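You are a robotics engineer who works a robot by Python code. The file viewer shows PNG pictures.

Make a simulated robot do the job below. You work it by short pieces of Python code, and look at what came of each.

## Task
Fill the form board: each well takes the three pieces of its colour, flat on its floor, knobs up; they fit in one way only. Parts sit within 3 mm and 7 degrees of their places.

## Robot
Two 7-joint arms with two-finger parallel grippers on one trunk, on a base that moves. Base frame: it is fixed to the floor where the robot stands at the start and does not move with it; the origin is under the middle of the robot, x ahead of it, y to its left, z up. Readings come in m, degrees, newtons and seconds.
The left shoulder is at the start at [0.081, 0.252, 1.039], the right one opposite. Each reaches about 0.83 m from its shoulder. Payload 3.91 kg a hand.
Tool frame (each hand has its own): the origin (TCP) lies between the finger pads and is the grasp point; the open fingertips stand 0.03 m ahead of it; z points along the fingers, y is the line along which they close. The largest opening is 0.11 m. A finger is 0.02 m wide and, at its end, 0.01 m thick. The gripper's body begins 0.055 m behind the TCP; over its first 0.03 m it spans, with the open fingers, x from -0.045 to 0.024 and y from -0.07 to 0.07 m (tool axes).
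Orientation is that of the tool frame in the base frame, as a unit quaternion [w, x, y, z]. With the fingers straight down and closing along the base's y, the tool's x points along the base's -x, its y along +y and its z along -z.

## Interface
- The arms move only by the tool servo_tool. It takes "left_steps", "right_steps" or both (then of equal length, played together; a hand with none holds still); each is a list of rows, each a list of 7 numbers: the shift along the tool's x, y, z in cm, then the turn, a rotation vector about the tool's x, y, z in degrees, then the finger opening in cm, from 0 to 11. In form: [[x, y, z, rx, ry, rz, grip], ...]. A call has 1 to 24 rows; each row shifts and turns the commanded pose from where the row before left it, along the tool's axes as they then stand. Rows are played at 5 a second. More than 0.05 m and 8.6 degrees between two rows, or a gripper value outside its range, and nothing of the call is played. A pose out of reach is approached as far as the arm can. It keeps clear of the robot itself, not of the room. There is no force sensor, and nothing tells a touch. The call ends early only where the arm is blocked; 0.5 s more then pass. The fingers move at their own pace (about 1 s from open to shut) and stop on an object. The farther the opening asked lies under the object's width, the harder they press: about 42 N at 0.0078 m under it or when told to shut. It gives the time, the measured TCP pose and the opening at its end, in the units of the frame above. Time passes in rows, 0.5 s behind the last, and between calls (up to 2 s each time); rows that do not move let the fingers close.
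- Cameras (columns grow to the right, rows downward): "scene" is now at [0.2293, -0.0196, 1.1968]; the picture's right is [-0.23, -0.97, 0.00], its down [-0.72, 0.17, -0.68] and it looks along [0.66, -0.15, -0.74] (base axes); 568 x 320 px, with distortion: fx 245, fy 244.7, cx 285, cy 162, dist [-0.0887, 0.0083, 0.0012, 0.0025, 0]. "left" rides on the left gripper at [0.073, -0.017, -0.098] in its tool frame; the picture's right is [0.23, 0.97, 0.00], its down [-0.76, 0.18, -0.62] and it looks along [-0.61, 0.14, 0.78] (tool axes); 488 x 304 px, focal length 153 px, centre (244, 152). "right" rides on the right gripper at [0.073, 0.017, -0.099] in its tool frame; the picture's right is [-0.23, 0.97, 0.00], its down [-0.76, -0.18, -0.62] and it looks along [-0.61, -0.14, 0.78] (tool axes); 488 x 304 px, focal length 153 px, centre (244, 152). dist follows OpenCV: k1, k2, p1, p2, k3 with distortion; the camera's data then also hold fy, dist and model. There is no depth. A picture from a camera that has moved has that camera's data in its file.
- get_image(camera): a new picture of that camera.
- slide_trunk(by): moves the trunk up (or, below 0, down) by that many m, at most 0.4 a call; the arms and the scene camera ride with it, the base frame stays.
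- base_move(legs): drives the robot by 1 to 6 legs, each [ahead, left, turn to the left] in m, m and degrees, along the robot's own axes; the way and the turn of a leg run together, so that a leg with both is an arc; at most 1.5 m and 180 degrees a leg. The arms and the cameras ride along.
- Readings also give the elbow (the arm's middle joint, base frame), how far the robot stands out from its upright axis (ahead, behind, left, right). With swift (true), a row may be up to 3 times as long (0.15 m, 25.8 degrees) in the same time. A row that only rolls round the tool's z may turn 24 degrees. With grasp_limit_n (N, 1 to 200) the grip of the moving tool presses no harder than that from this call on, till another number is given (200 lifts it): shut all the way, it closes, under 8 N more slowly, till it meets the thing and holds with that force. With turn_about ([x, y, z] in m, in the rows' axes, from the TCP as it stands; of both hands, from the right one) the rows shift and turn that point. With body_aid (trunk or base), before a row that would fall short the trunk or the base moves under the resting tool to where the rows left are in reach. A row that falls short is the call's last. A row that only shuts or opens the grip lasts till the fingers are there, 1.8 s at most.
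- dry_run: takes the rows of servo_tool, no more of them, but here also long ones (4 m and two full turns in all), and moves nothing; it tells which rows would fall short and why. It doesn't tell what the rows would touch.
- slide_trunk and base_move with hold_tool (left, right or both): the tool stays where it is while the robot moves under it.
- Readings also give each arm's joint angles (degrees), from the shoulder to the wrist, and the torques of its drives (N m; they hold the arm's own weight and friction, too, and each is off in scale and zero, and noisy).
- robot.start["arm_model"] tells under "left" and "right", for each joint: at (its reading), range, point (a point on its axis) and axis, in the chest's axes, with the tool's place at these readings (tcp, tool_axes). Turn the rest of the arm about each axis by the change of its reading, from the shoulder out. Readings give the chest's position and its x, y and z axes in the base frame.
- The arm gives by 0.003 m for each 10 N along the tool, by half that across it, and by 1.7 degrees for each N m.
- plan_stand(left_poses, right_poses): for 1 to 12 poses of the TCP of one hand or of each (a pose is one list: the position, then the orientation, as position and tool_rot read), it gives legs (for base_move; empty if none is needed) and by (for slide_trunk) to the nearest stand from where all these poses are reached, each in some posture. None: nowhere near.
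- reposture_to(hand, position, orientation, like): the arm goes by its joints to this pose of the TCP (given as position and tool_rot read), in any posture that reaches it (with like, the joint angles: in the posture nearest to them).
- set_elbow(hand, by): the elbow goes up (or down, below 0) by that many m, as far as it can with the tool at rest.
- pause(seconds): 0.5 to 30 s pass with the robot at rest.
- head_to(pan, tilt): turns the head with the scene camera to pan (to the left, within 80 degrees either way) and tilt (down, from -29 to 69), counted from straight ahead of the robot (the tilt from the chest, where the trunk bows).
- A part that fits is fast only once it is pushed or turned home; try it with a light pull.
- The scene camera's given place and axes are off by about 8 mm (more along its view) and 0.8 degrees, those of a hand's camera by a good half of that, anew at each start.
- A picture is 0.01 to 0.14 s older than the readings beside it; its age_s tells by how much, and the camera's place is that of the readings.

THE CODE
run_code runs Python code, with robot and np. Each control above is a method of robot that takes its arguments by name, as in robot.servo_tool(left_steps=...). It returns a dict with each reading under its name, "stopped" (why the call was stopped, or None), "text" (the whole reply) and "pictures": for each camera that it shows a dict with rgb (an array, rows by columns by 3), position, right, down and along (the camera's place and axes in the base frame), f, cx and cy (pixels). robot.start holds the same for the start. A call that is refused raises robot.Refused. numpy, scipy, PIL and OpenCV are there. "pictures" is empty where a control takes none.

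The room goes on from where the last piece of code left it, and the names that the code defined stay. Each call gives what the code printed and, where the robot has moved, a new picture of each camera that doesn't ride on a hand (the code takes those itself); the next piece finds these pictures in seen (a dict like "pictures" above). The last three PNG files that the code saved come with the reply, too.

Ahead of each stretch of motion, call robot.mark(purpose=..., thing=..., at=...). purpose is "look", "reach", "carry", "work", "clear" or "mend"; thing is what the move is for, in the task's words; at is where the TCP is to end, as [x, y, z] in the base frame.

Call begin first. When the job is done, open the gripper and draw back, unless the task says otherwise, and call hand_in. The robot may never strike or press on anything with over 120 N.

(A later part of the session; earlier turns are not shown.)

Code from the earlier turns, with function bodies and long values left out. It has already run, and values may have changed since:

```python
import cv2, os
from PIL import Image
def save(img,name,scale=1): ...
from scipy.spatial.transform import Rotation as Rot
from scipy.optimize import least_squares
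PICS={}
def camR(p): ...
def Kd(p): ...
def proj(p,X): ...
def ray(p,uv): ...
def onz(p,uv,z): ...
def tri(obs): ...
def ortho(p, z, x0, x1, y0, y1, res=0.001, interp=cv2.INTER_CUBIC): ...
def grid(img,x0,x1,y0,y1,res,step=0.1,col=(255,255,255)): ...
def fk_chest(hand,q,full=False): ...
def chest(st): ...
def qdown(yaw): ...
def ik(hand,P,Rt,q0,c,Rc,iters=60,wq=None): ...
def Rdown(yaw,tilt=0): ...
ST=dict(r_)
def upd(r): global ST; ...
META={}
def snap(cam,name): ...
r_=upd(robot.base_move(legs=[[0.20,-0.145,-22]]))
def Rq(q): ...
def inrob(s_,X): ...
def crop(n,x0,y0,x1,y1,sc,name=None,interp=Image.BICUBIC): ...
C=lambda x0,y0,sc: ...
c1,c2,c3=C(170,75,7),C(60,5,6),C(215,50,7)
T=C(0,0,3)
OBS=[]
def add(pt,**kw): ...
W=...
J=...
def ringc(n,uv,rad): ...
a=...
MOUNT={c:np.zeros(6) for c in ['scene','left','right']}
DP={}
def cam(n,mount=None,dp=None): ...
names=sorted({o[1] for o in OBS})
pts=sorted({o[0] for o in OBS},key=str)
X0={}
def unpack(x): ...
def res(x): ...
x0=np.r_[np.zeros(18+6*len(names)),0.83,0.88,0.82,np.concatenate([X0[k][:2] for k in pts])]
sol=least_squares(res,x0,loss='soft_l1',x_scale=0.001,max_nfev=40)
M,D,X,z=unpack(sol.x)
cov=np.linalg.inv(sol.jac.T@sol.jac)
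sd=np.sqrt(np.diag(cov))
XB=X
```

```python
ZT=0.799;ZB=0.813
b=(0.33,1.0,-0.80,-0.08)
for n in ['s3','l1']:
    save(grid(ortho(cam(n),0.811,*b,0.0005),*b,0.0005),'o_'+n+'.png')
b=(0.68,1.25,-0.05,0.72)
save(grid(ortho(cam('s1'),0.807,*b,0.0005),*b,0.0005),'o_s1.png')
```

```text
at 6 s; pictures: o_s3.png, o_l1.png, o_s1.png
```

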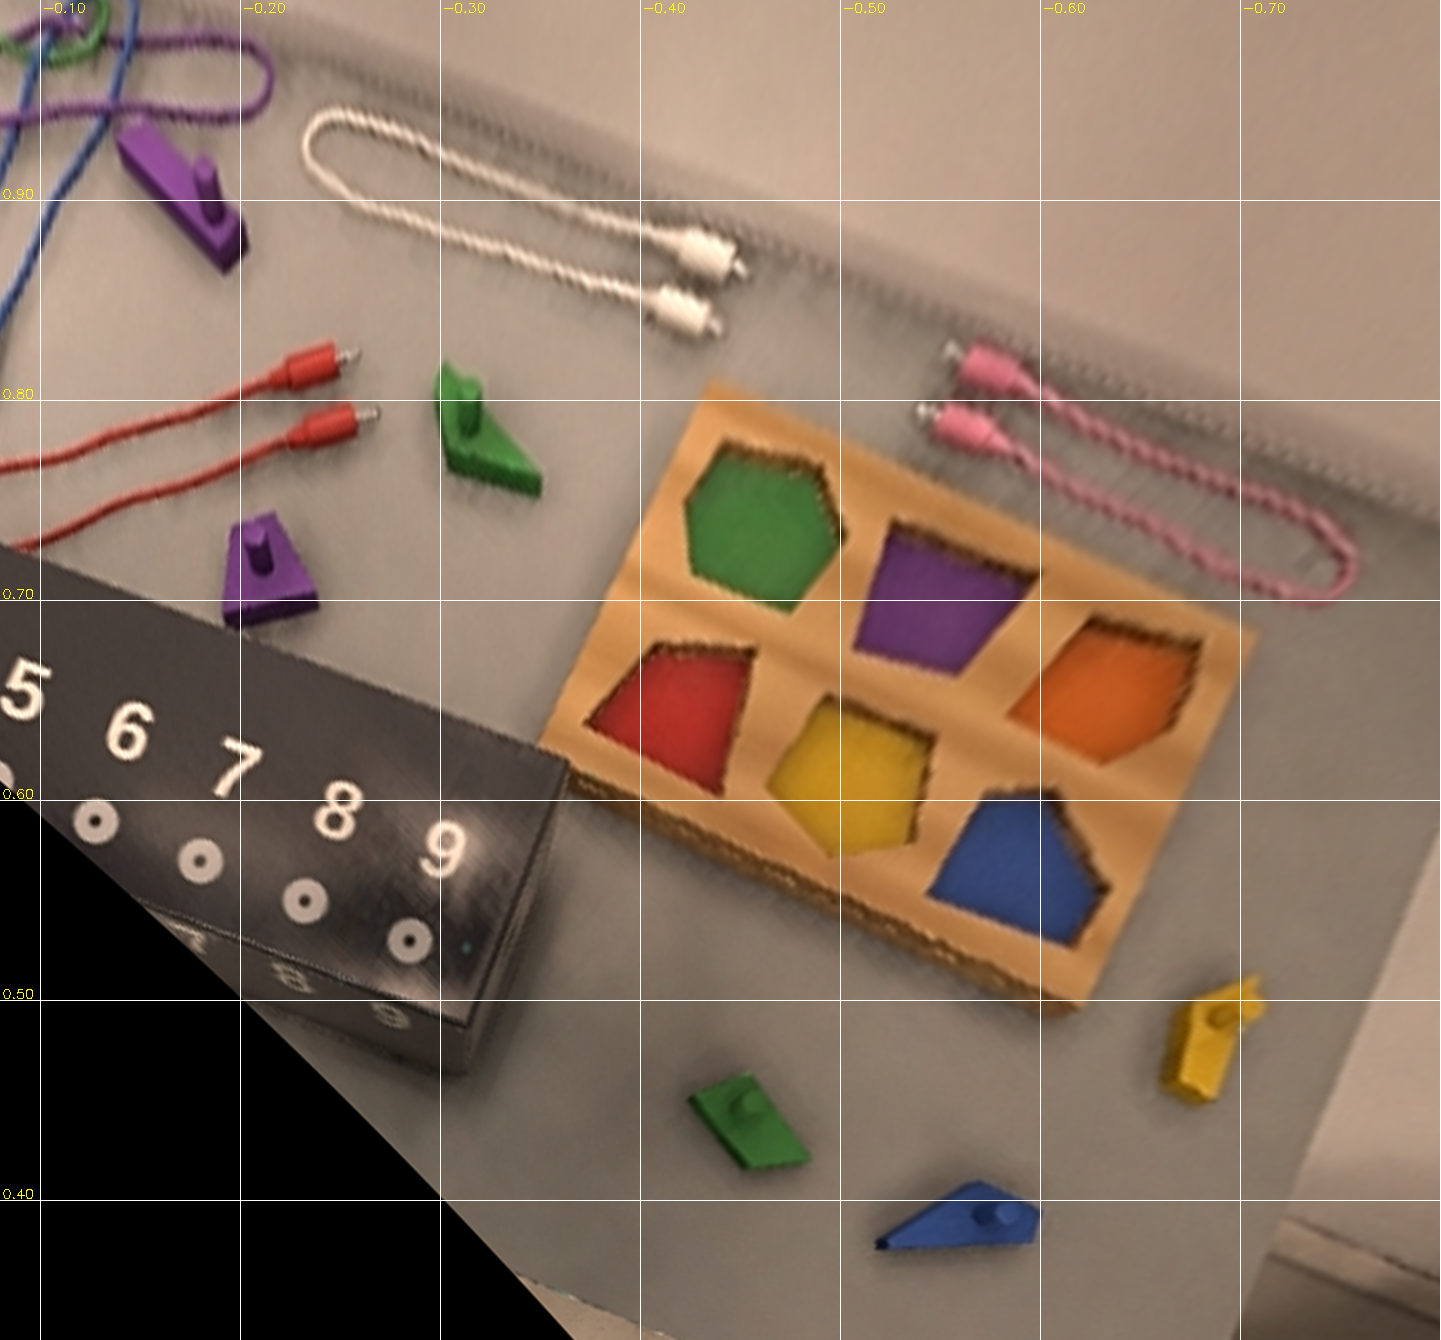

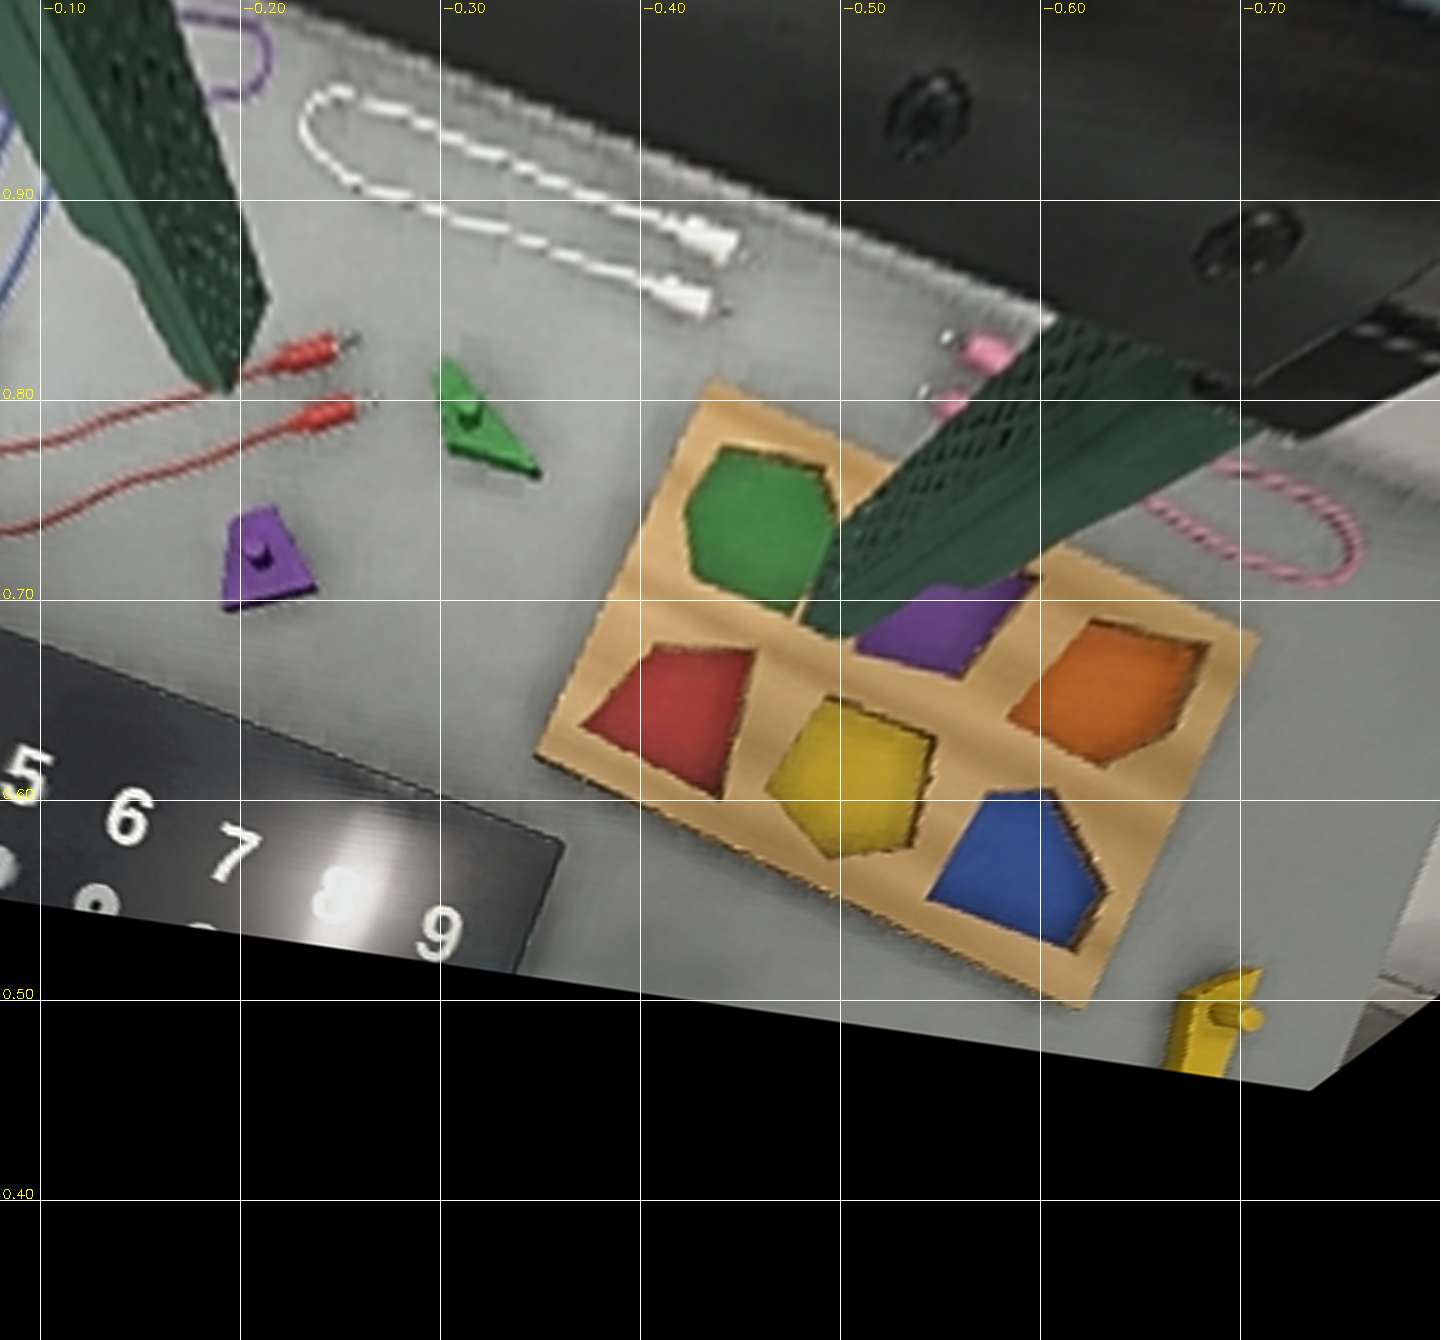

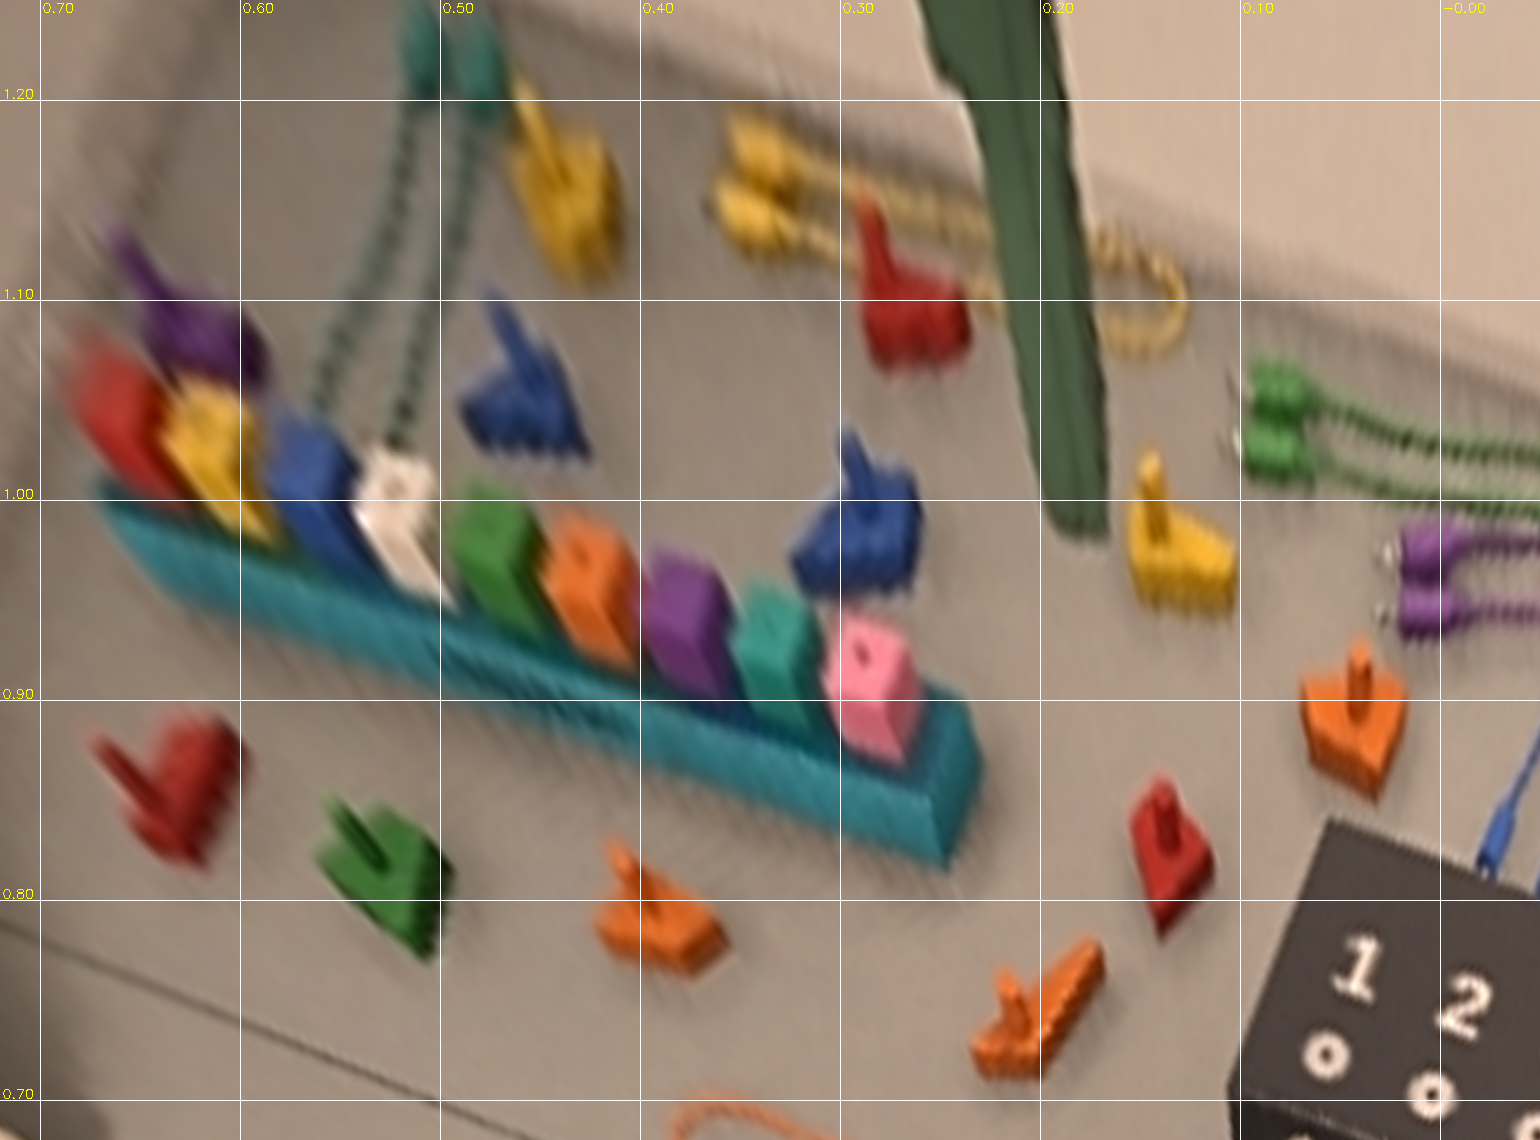

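```python
import time, shutil
print(os.cpu_count(), shutil.which('gcc'))
LIB=r'''
def polycov(P,roi):
    x0,y0,w,h=roi
    P=np.asarray(P,float)-[x0-0.5,y0-0.5]
    out=np.zeros((h,w))
    ja=max(0,int(np.floor(P[:,1].min())));jb=min(h,int(np.ceil(P[:,1].max())))
    ia=max(0,int(np.floor(P[:,0].min())));ib=min(w,int(np.ceil(P[:,0].max())))
    if ja>=jb or ia>=ib: return out
    Q=np.roll(P,-1,0);j=np.arange(ja,jb)[None,:]
    ya=np.clip(P[:,1:2],j,j+1);yb=np.clip(Q[:,1:2],j,j+1);dy=yb-ya
    e,r=np.nonzero(dy)
    if len(e)==0: return out
    k=(Q[e,0]-P[e,0])/(Q[e,1]-P[e,1])
    xa=P[e,0]+k*(ya[e,r]-P[e,1]);xb=P[e,0]+k*(yb[e,r]-P[e,1])
    xb=np.where(np.abs(xb-xa)<1e-5,xa+1e-5,xb)
    i=np.arange(ia,ib)[None,:]+1.0
    ta=i-xa[:,None];tb=i-xb[:,None]
    G=lambda t:0.5*np.clip(t,0,1)**2+np.maximum(t-1,0)
    V=(G(ta)-G(tb))*(dy[e,r]/(xb-xa))[:,None]
    S=np.zeros((jb-ja,len(e)));S[r,np.arange(len(e))]=1
    out[ja:jb,ia:ib]=np.abs(S@V)
    return np.minimum(out,1)
def area2(P): return 0.5*np.sum(P[:,0]*np.roll(P[:,1],-1)-P[:,1]*np.roll(P[:,0],-1))
def ccw(P): P=np.array(P,float);return P if area2(P)>0 else P[::-1].copy()
def at(P,z): return np.c_[P,np.full(len(P),z)]
def rot2(a): c,s=np.cos(a),np.sin(a);return np.array([[c,-s],[s,c]])
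def hull(P): return P[cv2.convexHull((P-P.mean(0)).astype(np.float32),returnPoints=False).ravel()]
CIRC=np.c_[np.cos(np.arange(16)*np.pi/8),np.sin(np.arange(16)*np.pi/8)]*1.013
class Cam:
    def __init__(s,n,V):
        p=PICS[n];c=META[n]['cam'];m=V['m_'+c];d=V['d_'+n]
        if '_R' not in p: p['_R']=camR(p)
        R=p['_R'];s.pos=p['position']+R@m[:3]+d[:3]
        s.R=cv2.Rodrigues(d[3:6])[0]@R@cv2.Rodrigues(m[3:6])[0]
        s.K,s.d=Kd(p)
        k=V['k_'+c];s.K[0,0]*=1+k[2];s.K[1,1]*=1+k[2];s.K[0,2]+=k[0];s.K[1,2]+=k[1]
        s.dist=np.any(s.d)
    def __call__(s,X):
        Xc=(X-s.pos)@s.R;z=np.maximum(Xc[:,2],5e-3);x=Xc[:,0]/z;y=Xc[:,1]/z
        if s.dist:
            d=s.d;r2=x*x+y*y;rc=np.minimum(r2,3);k=1+d[0]*rc+d[1]*rc*rc
            x,y=x*k+2*d[2]*x*y+d[3]*(r2+2*x*x), y*k+d[2]*(r2+2*y*y)+2*d[3]*x*y
        return np.c_[s.K[0,0]*x+s.K[0,2],s.K[1,1]*y+s.K[1,2]]
    def dict(s,n):
        q=dict(PICS[n]);q.update(position=s.pos,right=s.R[:,0],down=s.R[:,1],along=s.R[:,2],f=s.K[0,0],fy=s.K[1,1],cx=s.K[0,2],cy=s.K[1,2]);return q
def camd(n): return Cam(n,V).dict(n)
def over(L,new):
    # paint a group of adjacent faces over what is there
    tot=np.clip(sum(new.values()),0,1)
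    for k in L: L[k]=L[k]*(1-tot)
    for k,v in new.items(): L[k]=L.get(k,0)+v
def sides(c,A,B,roi,sign=1):
    # A top ring, B bottom ring (ccw, 3d). faces that look at the camera
    a=c(A);b=c(B);out={}
    for i in range(len(A)):
        j=(i+1)%len(A);e=A[j]-A[i];nrm=np.cross(e,A[i]-B[i])*sign
        if nrm@(c.pos-A[i])>0: out[i]=polycov(np.array([a[i],a[j],b[j],b[i]]),roi)
    return out
def pieceT(V,posekey):
    p=V[posekey];R=cv2.Rodrigues(np.array([p[4],p[5],0.]))[0]@cv2.Rodrigues(np.array([0,0,p[3]]))[0]
    return R,np.array([p[0],p[1],p[2]+V['zt'][0]])
def piece3(V,name,posekey,z):
    R,t=pieceT(V,posekey);return at(V['s_'+name].reshape(-1,2),z)@R.T+t
def knob3(V,posekey,z):
    R,t=pieceT(V,posekey);return at(CIRC*V['pk'][2],z)@R.T+t
def draw_body(L,c,V,name,pk,roi,opening=None):
    tp=V['pk'][0];A=piece3(V,name,pk,tp);B=piece3(V,name,pk,0)
    new={}
    if opening is None:
        for i,v in sides(c,A,B,roi).items(): new[(name,'s',i)]=v
    else:
        zr=min(tp,V['bd'][0]-V[pk][2]);Mi=piece3(V,name,pk,max(zr,0))
        for i,v in sides(c,Mi,B,roi).items(): new[(name,'s',i)]=v*opening
        if zr<tp:
            for i,v in sides(c,A,Mi,roi).items(): new[(name,'s',i)]=new.get((name,'s',i),0)+v
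    top=polycov(c(A),roi)
    if opening is not None and V['bd'][0]-V[pk][2]>tp: top=top*opening
    new[(name,'top')]=top
    tot=np.maximum(sum(new.values()),1)
    over(L,{k:v/tot for k,v in new.items()})
def draw_knob(L,c,V,name,pk,roi):
    tp,hk=V['pk'][:2];a=c(knob3(V,pk,tp+hk));b=c(knob3(V,pk,tp))
    h=polycov(hull(np.r_[a,b]),roi);t=polycov(a,roi)
    over(L,{(name,'ks'):np.clip(h-t,0,1),(name,'kt'):t})
def well3(V,w,dz=0): return at(V['w_'+w].reshape(-1,2),V['zt'][0]+V['bd'][0]+dz)
def subdiv(A,k=4): return np.concatenate([np.linspace(A[i],A[(i+1)%len(A)],k,endpoint=False) for i in range(len(A))])
def board3(V,dz=0):
    x,y,a,L,Wd=V['br'];P=np.array([[1,1],[-1,1],[-1,-1],[1,-1]])*[L/2,Wd/2]
    return at(P@rot2(a).T+[x,y],V['zt'][0]+V['bd'][0]+dz)
def psf(img,k):
    a=cv2.GaussianBlur(img,(7,7),abs(k[0]))
    return a+k[1]*(a-cv2.GaussianBlur(a,(9,9),1.2))
def rbf(xy,sp):
    lo=xy.min(0);hi=xy.max(0);n=np.maximum(1,np.ceil((hi-lo)/sp)).astype(int)
    g=(xy-lo)/np.maximum(hi-lo,1)*n
    bx=np.maximum(0,1-np.abs(g[:,0:1]-np.arange(n[0]+1)));by=np.maximum(0,1-np.abs(g[:,1:2]-np.arange(n[1]+1)))
    return (bx[:,:,None]*by[:,None,:]).reshape(len(xy),-1)
def dil(m,r): return cv2.dilate(m.astype(np.uint8),cv2.getStructuringElement(cv2.MORPH_ELLIPSE,(2*r+1,2*r+1)))>0
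MASK={}
class Patch:
    # kind 'piece': items=[(name,posekey)]; 'well': w, items lying in it; 'board'
    def __init__(s,n,kind,w=None,items=(),held=None,margin=4,wt=1.0,mask=None):
        s.n,s.kind,s.w,s.items,s.held,s.margin,s.wt,s.mask=n,kind,w,list(items),held,margin,wt,mask
        cn=META[n]['cam'];s.keys=['d_'+n,'m_'+cn,'k_'+cn,'b_'+cn,'zt']
        if kind=='well': s.keys+=['w_'+w,'bd']
        if kind=='board': s.keys+=['br','bd']
        its=s.items+([held] if held else [])
        if its: s.keys+=['pk']
        for a,b in its: s.keys+=['s_'+a,b]
    def outline(s,c,V):
        P=[]
        if s.kind=='well': P.append(well3(V,s.w))
        if s.kind=='board': P+=[board3(V),board3(V,-V['bd'][0])]
        for a,b in s.items+([s.held] if s.held else []): P+=[piece3(V,a,b,0),piece3(V,a,b,V['pk'][0]),knob3(V,b,V['pk'][0]+V['pk'][1])]
        return c(np.concatenate(P))
    def layers(s,V):
        c=Cam(s.n,V);roi=s.roi;L={('bg',):np.ones((roi[3],roi[2]))};op=None
        if s.kind=='board':
            A=subdiv(board3(V));B=subdiv(board3(V,-V['bd'][0]));new={('wood',):polycov(c(A),roi)}
            for i,v in sides(c,A,B,roi).items(): new[('bs','s',i//4)]=new.get(('bs','s',i//4),0)+v
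            over(L,new)
        if s.kind=='well':
            A=well3(V,s.w);B=well3(V,s.w,-V['bd'][1]);op=polycov(c(A),roi)
            new={('wall','s',i):v for i,v in sides(c,A,B,roi,-1).items()}
            fl=polycov(c(B),roi);wl=np.clip(op-np.minimum(op,fl),0,1);tot=sum(new.values())+1e-9
            new={k:v/tot*wl for k,v in new.items()};new[('floor',)]=np.clip(op-sum(new.values()),0,1)
            over(L,new)
        if len(s.items)>1:
            # sides of all first, then tops, then knobs
            tops={}
            for a,b in s.order:
                draw_body(L,c,V,a,b,roi,op)
        else:
            for a,b in s.items: draw_body(L,c,V,a,b,roi,op)
        for a,b in s.order: draw_knob(L,c,V,a,b,roi)
        if s.held:
            draw_body(L,c,V,*s.held,roi);draw_knob(L,c,V,*s.held,roi)
        return L
    def setup(s,V):
        c=Cam(s.n,V);o=s.outline(c,V);img=PICS[s.n]['rgb'];H,Wd=img.shape[:2];m=s.margin+3
        x0,y0=np.maximum(np.floor(o.min(0)).astype(int)-m,0);x1,y1=np.minimum(np.ceil(o.max(0)).astype(int)+m,[Wd,H])
        s.ok=False
        if x1-x0<6 or y1-y0<6: return False
        s.roi=(x0,y0,x1-x0,y1-y0)
        def far(it):
            P=piece3(V,it[0],it[1],0);return -np.linalg.norm(P.mean(0)-c.pos)
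        s.order=sorted(s.items,key=far)
        L=s.layers(V);fg=L[('bg',)]<0.5
        sel=dil(fg,s.margin)
        for k in [('floor',),('wood',)]:
            if k in L: sel&=dil(L[k]<0.5,s.margin+(0 if k==('wood',) else 1))
        if s.n in MASK: sel&=~MASK[s.n][y0:y1,x0:x1]
        if s.mask is not None: sel&=~s.mask[y0:y1,x0:x1]
        if x0==0: sel[:,:2]=False
        if y0==0: sel[:2]=False
        if x1==Wd: sel[:,-2:]=False
        if y1==H: sel[-2:]=False
        if sel.sum()<60: return False
        s.sel=sel;Y,X=np.nonzero(sel);xy=np.c_[X,Y].astype(float)
        s.y=PICS[s.n].get('f32',img)[y0:y1,x0:x1][sel].astype(float)
        k=V['b_'+META[s.n]['cam']];s.cls=[];cols=[];s.bas=[];reg=[]
        px=s.px=np.linalg.norm(c.pos-np.array([*V['br'][:2],0.81]))/c.K[0,0] if s.kind!='piece' else np.linalg.norm(c.pos-pieceT(V,(s.items+[s.held])[0][1])[1])/c.K[0,0]
        for key,v in L.items():
            cv=psf(v,k)[sel]
            if cv.sum()<0.3: continue
            B=[np.ones((len(xy),1))];rg=[1e-3]
            if key[0] in('bg','wood','floor') or key[1]=='top':
                act=cv>0.3
                if act.sum()>20:
                    lo,hi=xy[act].min(0),xy[act].max(0)
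                    Rb=rbf(np.clip(xy,lo,hi),(18 if s.kind=='board' else 14) if key[0] in('bg','wood') else 22)
                    Rb=Rb[:,(Rb*cv[:,None]).sum(0)>1.5];B.append(Rb);rg+=[1.0]*Rb.shape[1]
                    if key[0]=='floor' or (key[0]=='bg' and s.kind!='well'):
                        ao=cv2.GaussianBlur(1-v,(0,0),max(3.0,0.006/px))[sel];B.append(ao[:,None]);rg.append(0.3)
                    if len(key)>1 and (key[0],'ks') in L:
                        ao=cv2.GaussianBlur(L[(key[0],'ks')],(0,0),max(2.0,0.004/px))[sel];B.append(ao[:,None]);rg.append(0.3)
            elif key[1]=='ks' or (key[1]=='s' and cv.sum()>25):
                w=np.maximum(cv,0);mu=(xy*w[:,None]).sum(0)/w.sum();sd=np.sqrt((((xy-mu)**2).sum(1)*w).sum()/w.sum())+1
                d=(xy-mu)/sd;B.append(d);rg+=[2.0,2.0]
                if key[1]=='ks': B.append(np.c_[d**2,d[:,0]*d[:,1]]);rg+=[1.0]*3
            B=np.hstack(B);s.cls.append(key);s.bas.append(B);cols.append(B*cv[:,None]);reg+=rg
        s.A=np.hstack(cols);s.reg=np.array(reg);s.wp=np.ones(len(xy))
        for it in range(3):
            Aw=s.A*s.wp[:,None];s.Hi=np.linalg.inv(Aw.T@s.A+np.diag(s.reg));co=s.Hi@(Aw.T@s.y)
            s.r=s.y-s.A@co;e=np.sqrt((s.r**2).mean(1))
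            if it<2: s.wp=1/(1+(e/9.0)**2)
        s.rms=np.sqrt((s.r**2).mean());s.cost=np.sum(81*3*np.log1p((e/9)**2))
        s.fields=[];i=0
        for B in s.bas: s.fields.append(B@co[i:i+B.shape[1]]);i+=B.shape[1]
        s.ok=True;return True
    def model(s,V):
        L=s.layers(V);k=V['b_'+META[s.n]['cam']];out=np.zeros_like(s.y)
        cs=[i for i,key in enumerate(s.cls) if key in L]
        tot=0
        for a in range(0,len(cs),4):
            ii=cs[a:a+4];st=psf(np.stack([L[s.cls[i]] for i in ii],-1),k).reshape(s.sel.shape+(-1,))[s.sel]
            for j,i in enumerate(ii): out+=st[:,j:j+1]*s.fields[i]
        return out
    def view(s,sc=6):
        x0,y0,w,h=s.roi;a=PICS[s.n]['rgb'][y0:y0+h,x0:x0+w].copy();b=a//3;b[s.sel]=np.clip(s.y-s.r,0,255);d=np.zeros_like(a);d[s.sel]=np.clip(128+3*s.r,0,255)
        return cv2.resize(np.hstack([a,b,d]),None,fx=sc,fy=sc,interpolation=cv2.INTER_NEAREST)
def steps(key,n):
    if key[:2] in('d_','m_'): return np.array([1e-4]*3+[4e-4]*3)
    if key[:2]=='p_': return np.array([1e-4]*3+[3e-3]*3)
    if key[:2]=='k_': return np.array([0.05,0.05,3e-4])
    if key[:2]=='b_': return np.array([0.02,0.03])
    if key=='br': return np.array([1e-4,1e-4,1e-3,1e-4,1e-4])
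    return np.full(n,1e-4)
SIG=14.0
def fit(patches,free,iters=6,extra=None,verbose=False,maxstep=15):
    # free: key -> (prior mean or None, sigma array; 0 = fixed)
    idx={};k=0;mu=[];sg=[];stp=[]
    for key,(m,s_) in free.items():
        n=len(V[key]);s_=np.broadcast_to(s_,n);m=V[key].copy() if m is None else np.broadcast_to(m,n);st=steps(key,n)
        for i in range(n):
            if s_[i]>0: idx[(key,i)]=k;k+=1;mu.append(m[i]);sg.append(s_[i]);stp.append(st[i])
    mu,sg,stp=map(np.array,(mu,sg,stp));keys=list(idx)
    for it in range(iters):
        x=np.array([V[a][i] for a,i in keys]);H=np.diag(1/sg**2);g=(mu-x)/sg**2;cost=0
        for p in patches:
            if not p.setup(V): continue
            ks=[q for q in keys if q[0] in p.keys];cost+=p.cost/SIG**2*p.wt
            if not ks: continue
            base=p.model(V);J=[]
            for q in ks:
                h=stp[idx[q]]*(1 if it%2 else -1);V[q[0]][q[1]]+=h;J.append((p.model(V)-base)/h);V[q[0]][q[1]]-=h
            J=np.stack(J,-1);N=len(J);Jf=J.reshape(N,-1);Aw=p.A*p.wp[:,None]
            Jp=(Jf-p.A@(p.Hi@(Aw.T@Jf))).reshape(N*3,-1);w=np.repeat(p.wp,3)*p.wt/SIG**2
            ii=[idx[q] for q in ks];H[np.ix_(ii,ii)]+=(Jp.T*w)@Jp;g[ii]+=(Jp.T*w)@p.r.ravel()
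        if extra:
            r0=extra(V);Je=np.zeros((len(r0),len(keys)))
            for q in keys:
                h=stp[idx[q]]*0.01;V[q[0]][q[1]]+=h;Je[:,idx[q]]=(extra(V)-r0)/h;V[q[0]][q[1]]-=h
            H+=Je.T@Je;g-=Je.T@r0;cost+=r0@r0
        Hs=H*stp[:,None]*stp[None,:];d=np.linalg.solve(Hs+1e-3*np.eye(len(H)),g*stp)*1.2
        mx=np.abs(d).max();d=np.clip(d,-maxstep,maxstep) if mx<2*maxstep else d*2*maxstep/mx
        for q in keys: V[q[0]][q[1]]+=d[idx[q]]*stp[idx[q]]
        if verbose: print(it,round(cost,1),round(mx,2))
        if mx<0.35: break
    C=np.sqrt(np.diag(np.linalg.inv(Hs)))*stp
    SD={}
    for q in keys: SD.setdefault(q[0],np.zeros(len(V[q[0]])))[q[1]]=C[idx[q]]
    for p in patches: p.setup(V)
    return SD
def sheet(imgs,name,W=1600):
    rows=[];x=0;y=0;hh=0;pos=[]
    for im in imgs:
        if x+im.shape[1]>W and x>0: x=0;y+=hh+4;hh=0
        pos.append((x,y));x+=im.shape[1]+4;hh=max(hh,im.shape[0])
    Wm=max(p[0]+im.shape[1] for p,im in zip(pos,imgs))
    out=np.zeros((y+hh,Wm,3),np.uint8)
    for (x,y),im in zip(pos,imgs): out[y:y+im.shape[0],x:x+im.shape[1]]=im
    Image.fromarray(out).save(name)
DSIG=np.r_[[0.001]*3,[np.radians(0.1)]*3]
'''
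open('lib.py','w').write(LIB);exec(LIB)
V={}
for c in MOUNT: V['m_'+c]=MOUNT[c].copy();V['k_'+c]=np.array([0,0,0.]) if c=='scene' else np.array([-0.5,-0.5,0.]);V['b_'+c]=np.array([0.6,0.2])
for n in names: V['d_'+n]=DP[n].copy()
V['zt']=np.array([0.799]);V['bd']=np.array([0.014,0.008]);V['pk']=np.array([0.010,0.018,0.006])
COL=['green','purple','orange','red','yellow','blue']
for w in COL: V['w_'+w]=ccw([XB[('B',w,i)][:2] for i in range(len(W[w]))]).ravel()
Bc=np.array([XB[('B','board',i)][:2] for i in range(4)]);e=Bc[0]-Bc[3]
V['br']=np.r_[Bc.mean(0),np.arctan2(e[1],e[0]),0.204,0.300]
def pmask(polys,shape=(304,488),f=lambda p:np.array(p)/3):
    m=np.zeros(shape,np.uint8)
    for P in polys: cv2.fillPoly(m,[np.round(f(P)).astype(np.int32)],1)
    return m>0
BODY={'left':pmask([[(0,800),(90,800),(290,570),(270,520),(320,445),(355,430),(400,440),(1040,550),(1105,650),(1225,845),(1464,730),(1464,912),(0,912)]]),
'right':pmask([[(135,912),(270,725),(355,590),(400,578),(430,585),(1030,488),(1105,475),(1150,520),(1165,630),(1390,912)]])}
FO={'left':pmask([[(380,440),(465,348),(498,343),(530,308),(562,314),(562,375),(500,470)],[(910,545),(864,430),(885,386),(910,392),(935,430),(955,442),(1025,555)]]),
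'right':pmask([[(390,590),(470,460),(495,450),(522,403),(548,400),(574,445),(515,585)],[(960,510),(888,385),(890,328),(922,318),(960,362),(988,364),(1095,485)]])}
for n in ['l0','l1','r0','r1']: h=META[n]['cam'];MASK[n]=dil(BODY[h]|FO[h],3)
def boxmask(n):
    A=np.array([XB[('P','boxFLtop')],XB[('P','boxFRtop')],XB[('T','boxNRb')],XB[('T','boxNLb')]])[:,:2]
    o=Cam(n,V)(subdiv(np.r_[at(A,0.799),at(A,0.875)],4));m=np.zeros(PICS[n]['rgb'].shape[:2],np.uint8)
    cv2.fillConvexPoly(m,np.round(hull(np.clip(o,-3000,3000))).astype(np.int32),1);return dil(m,3)
for n in ['s0','s3','l0']: MASK[n]=MASK.get(n,False)|boxmask(n)
t0=time.time()
PW=[Patch(n,'well',w) for n in ['s3','l1','r1'] for w in COL]+[Patch(n,'board') for n in ['s3','l1','r1']]
free={'w_'+w:(None,0.003) for w in COL};free.update({'bd':(None,0.003),'br':(None,[.003,.003,.02,.003,.003])})
for c in ['scene','left','right']: free['b_'+c]=(None,[0.2,0.5])
for n in ['s3','l1','r1']: free['d_'+n]=(None,DSIG*0.7)
SD=fit(PW,free,iters=5,verbose=True);print(time.time()-t0)
for k in ['bd','br','b_scene','b_left','b_right']: print(k,V[k],SD[k])
sheet([p.view(3) for p in PW if p.ok and p.kind=='well'],'v.png')
```

```text
2 None
0 11544.8 17.52
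1 9821.0 10.84
2 9644.2 8.02
3 9604.2 7.47
4 9572.9 7.6
6.064318895339966
bd [0.0156 0.0065] [0.0002 0.0001]
br [ 0.652  -0.5273 -0.4404  0.2054  0.3008] [0.0003 0.0002 0.0006 0.0002 0.0003]
b_scene [0.5885 0.578 ] [0.0131 0.059 ]
b_left [0.4263 0.6294] [0.0147 0.0626]
b_right [0.5855 0.6899] [0.0183 0.1049]
at 6 s; pictures: v.png
```

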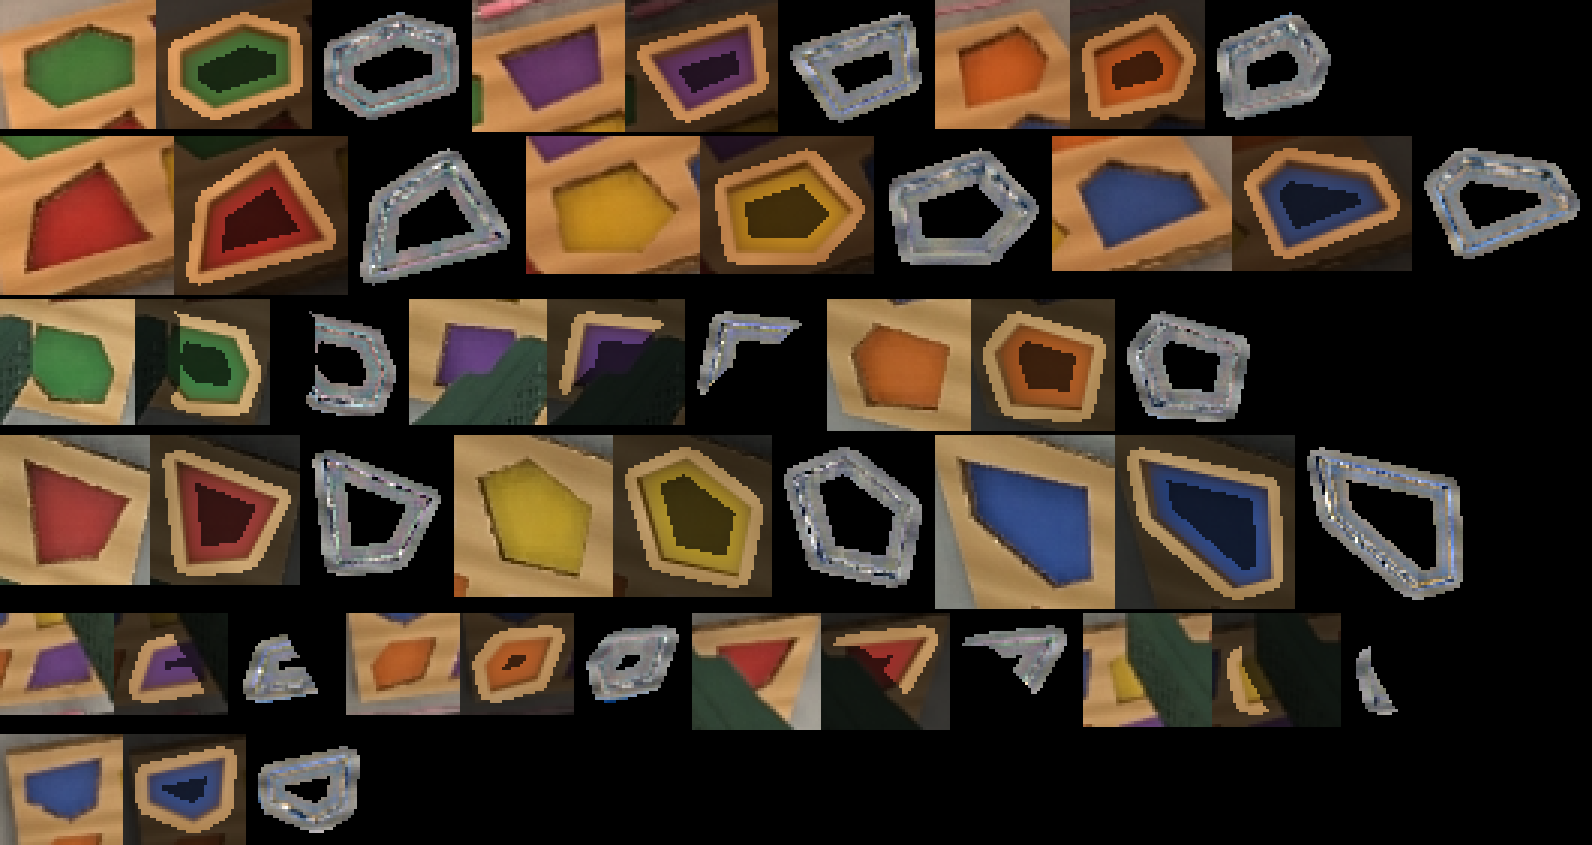

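```python
LIB=open('lib.py').read()
LIB=LIB.replace("""def rbf(xy,sp):""","""def psfc(img,k): return cv2.GaussianBlur(img,(9,9),abs(k[2]))
YC=np.array([[0.299,0.587,0.114],[-0.1687,-0.3313,0.5],[0.5,-0.4187,-0.0813]])*np.array([[1.3],[1.6],[1.6]]);YCi=np.linalg.inv(YC)
def rbf(xy,sp):""")
LIB=LIB.replace("s.y=PICS[s.n].get('f32',img)[y0:y1,x0:x1][sel].astype(float)","s.y=PICS[s.n].get('f32',img)[y0:y1,x0:x1][sel].astype(float)@YC.T;colc=[]")
LIB=LIB.replace("cols.append(B*cv[:,None]);reg+=rg","cols.append(B*cv[:,None]);colc.append(B*psfc(v,k)[sel][:,None]);reg+=rg")
a=LIB.index("        s.A=np.hstack(cols)");b=LIB.index("        s.rms=")
LIB=LIB[:a]+"""        s.A=[np.hstack(cols),np.hstack(colc)];s.reg=np.array(reg);s.wp=np.ones(len(xy))
        for it in range(3):
            s.Hi=[];co=[];r=[]
            for A,y in zip(s.A,(s.y[:,:1],s.y[:,1:])):
                Aw=A*s.wp[:,None];Hi=np.linalg.inv(Aw.T@A+np.diag(s.reg));c_=Hi@(Aw.T@y);s.Hi.append(Hi);co.append(c_);r.append(y-A@c_)
            co=np.hstack(co);s.r=np.hstack(r);e=np.sqrt((s.r**2).mean(1))
            if it<2: s.wp=1/(1+(e/9.0)**2)
"""+LIB[b:]
a=LIB.index("            ii=cs[a:a+4]");b=LIB.index("        return out\n    def view")
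LIB=LIB[:a]+"""            ii=cs[a:a+4];im=np.stack([L[s.cls[i]] for i in ii],-1).astype(np.float32)
            st=psf(im,k).reshape(s.sel.shape+(-1,))[s.sel];sc=psfc(im,k).reshape(s.sel.shape+(-1,))[s.sel]
            for j,i in enumerate(ii): out[:,:1]+=st[:,j:j+1]*s.fields[i][:,:1];out[:,1:]+=sc[:,j:j+1]*s.fields[i][:,1:]
"""+LIB[b:]
LIB=LIB.replace("b[s.sel]=np.clip(s.y-s.r,0,255)","b[s.sel]=np.clip((s.y-s.r)@YCi.T,0,255)").replace("np.clip(128+3*s.r,0,255)","np.clip(128+3*s.r@YCi.T,0,255)")
LIB=LIB.replace("return np.array([0.02,0.03])","return np.array([0.02,0.03,0.03])")
a=LIB.index("            J=np.stack(J,-1)");b=LIB.index("w=np.repeat(p.wp,3)")
LIB=LIB[:a]+"""            J=np.stack(J,-1);N=len(J);Jp=[]
            for A,Hi,Jf in zip(p.A,p.Hi,(J[:,:1].reshape(N,-1),J[:,1:].reshape(N,-1))): Jp.append(Jf-A@(Hi@((A*p.wp[:,None]).T@Jf)))
            Jp=np.hstack(Jp).reshape(N*3,-1);"""+LIB[b:]
open('lib.py','w').write(LIB);_m=MASK;exec(LIB);MASK=_m
for c in ['scene','left','right']: V['b_'+c]=np.r_[V['b_'+c][:2],0.9]
PW=[Patch(n,'well',w) for n in ['s3','l1','r1'] for w in COL]+[Patch(n,'board') for n in ['s3','l1','r1']]
for c in ['scene','left','right']: free['b_'+c]=(None,[0.2,0.5,0.5])
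SD=fit(PW,free,iters=5,verbose=True)
for k in ['bd','br','b_scene','b_left','b_right']: print(k,V[k],SD[k])
def newpiece(name,P,k):
    P=ccw(P);k=np.array(k,float);V['s_'+name]=(P-k).ravel();V['p_'+name]=np.r_[k,0,0,0,0]
O=lambda L:np.array([[1.0-r*0.0005,-0.08-c*0.0005] for c,r in L])
for nm,L,k in [('gA',[(692,1097),(750,1073),(810,1158),(752,1168)],(742,1107)),
 ('bA',[(882,1240),(975,1181),(1040,1209),(1035,1243),(884,1248)],(985,1214)),
 ('yA',[(1260,970),(1182,995),(1172,1085),(1215,1096)],(1220,1016)),
 ('gB',[(447,358),(433,372),(450,445),(541,468)],(468,415)),
 ('pA',[(230,520),(272,507),(316,583),(222,603)],(262,560)),
 ('pB',[(122,135),(145,115),(247,232),(230,255)],(212,215))]:
    newpiece(nm,O(L),O([k])[0])
VIEWS=dict(gA=['s3','r1','s2'],bA=['s3','r1','s2'],yA=['s3','r1','l1'],gB=['s3','l1','r1'],pA=['s3','l1','r1'],pB=['s3','r1','s1'])
PP=[Patch(n,'piece',items=[(nm,'p_'+nm)]) for nm in VIEWS for n in VIEWS[nm]]
fr={'pk':(None,0.003)}
for nm in VIEWS: fr['s_'+nm]=(None,0.004);fr['p_'+nm]=(None,[.003,.003,0,0,0,0])
for n in ['s3','l1','r1','s2','s1']: fr['d_'+n]=(None,DSIG*0.3)
SD=fit(PP,fr,iters=10,verbose=True);print(V['pk'],SD['pk'])
sheet([p.view(4) for p in PP if p.ok],'v.png')
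```

```text
0 5906.8 9.83
1 5786.3 8.85
2 5790.1 7.61
3 5798.4 7.31
4 5788.6 7.61
bd [0.017  0.0072] [0.0003 0.0001]
br [ 0.6517 -0.5272 -0.4414  0.2052  0.3004] [0.0003 0.0002 0.0006 0.0002 0.0003]
b_scene [0.5652 0.7422 1.1368] [0.0145 0.0771 0.0371]
b_left [0.4006 0.6842 1.0316] [0.021  0.08   0.0425]
b_right [0.5672 0.8556 1.093 ] [0.0207 0.1381 0.0628]
0 6780.3 40.07
1 5379.2 23.56
2 4131.1 22.93
3 3703.7 12.66
4 3516.4 11.53
5 3361.6 13.4
6 3242.5 12.64
7 3096.0 11.74
8 2968.8 10.46
9 2838.5 11.45
[0.0105 0.0154 0.0057] [0.0001 0.0001 0.    ]
at 6 s; pictures: v.png
```

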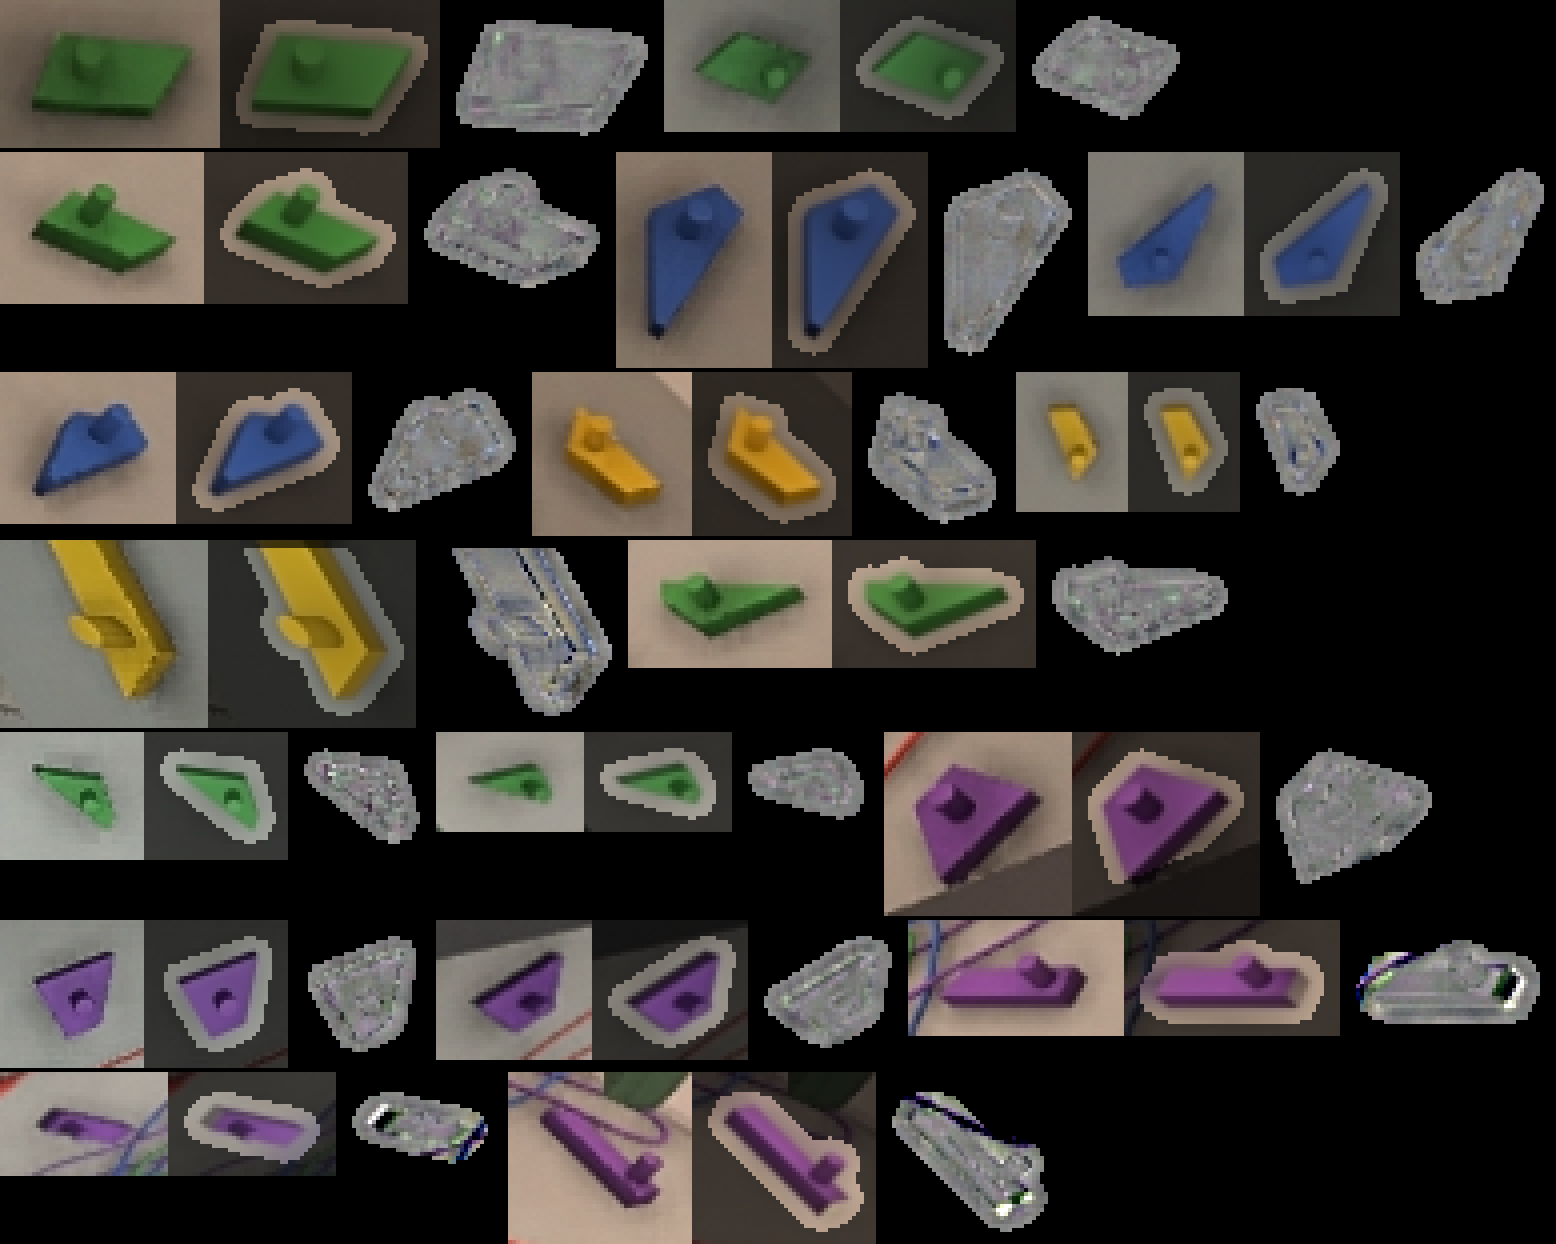

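```python
FAR=dict(pB=(0.91,-0.17),oA=(0.895,0.045),rA=(0.825,0.135),oB=(0.745,0.20),yB=(0.975,0.13),oC=(0.79,0.39),gC=(0.815,0.53),rB=(0.855,0.63),bB=(0.985,0.29),rC=(1.10,0.26),bC=(1.05,0.46),yC=(1.15,0.435),pC=(1.085,0.62))
def tile(n,c,z=0.809,half=0.05,res=0.0004,lab=''):
    im=ortho(camd(n),z,c[0]-half,c[0]+half,c[1]-half,c[1]+half,res).copy()
    im=im[:int(2*half/res),:int(2*half/res)].copy()
    for k in np.arange(0,im.shape[0],0.01/res).astype(int): im[k,:5]=255;im[:5,k]=255
    cv2.putText(im,lab+' '+n,(8,20),0,0.5,(255,255,255),1);return im
ks=list(FAR)
for j,grp in enumerate([ks[:5],ks[5:9],ks[9:]]):
    sheet([tile(n,FAR[k],lab=k) for k in grp for n in (['s3','r1','s0','s1','l1','r0'] if k=='pB' else ['s0','s1','l1','s2','r0','l0'])],'t%d.png'%j,W=1530)
```

```text
at 6 s; pictures: t0.png, t1.png, t2.png
```

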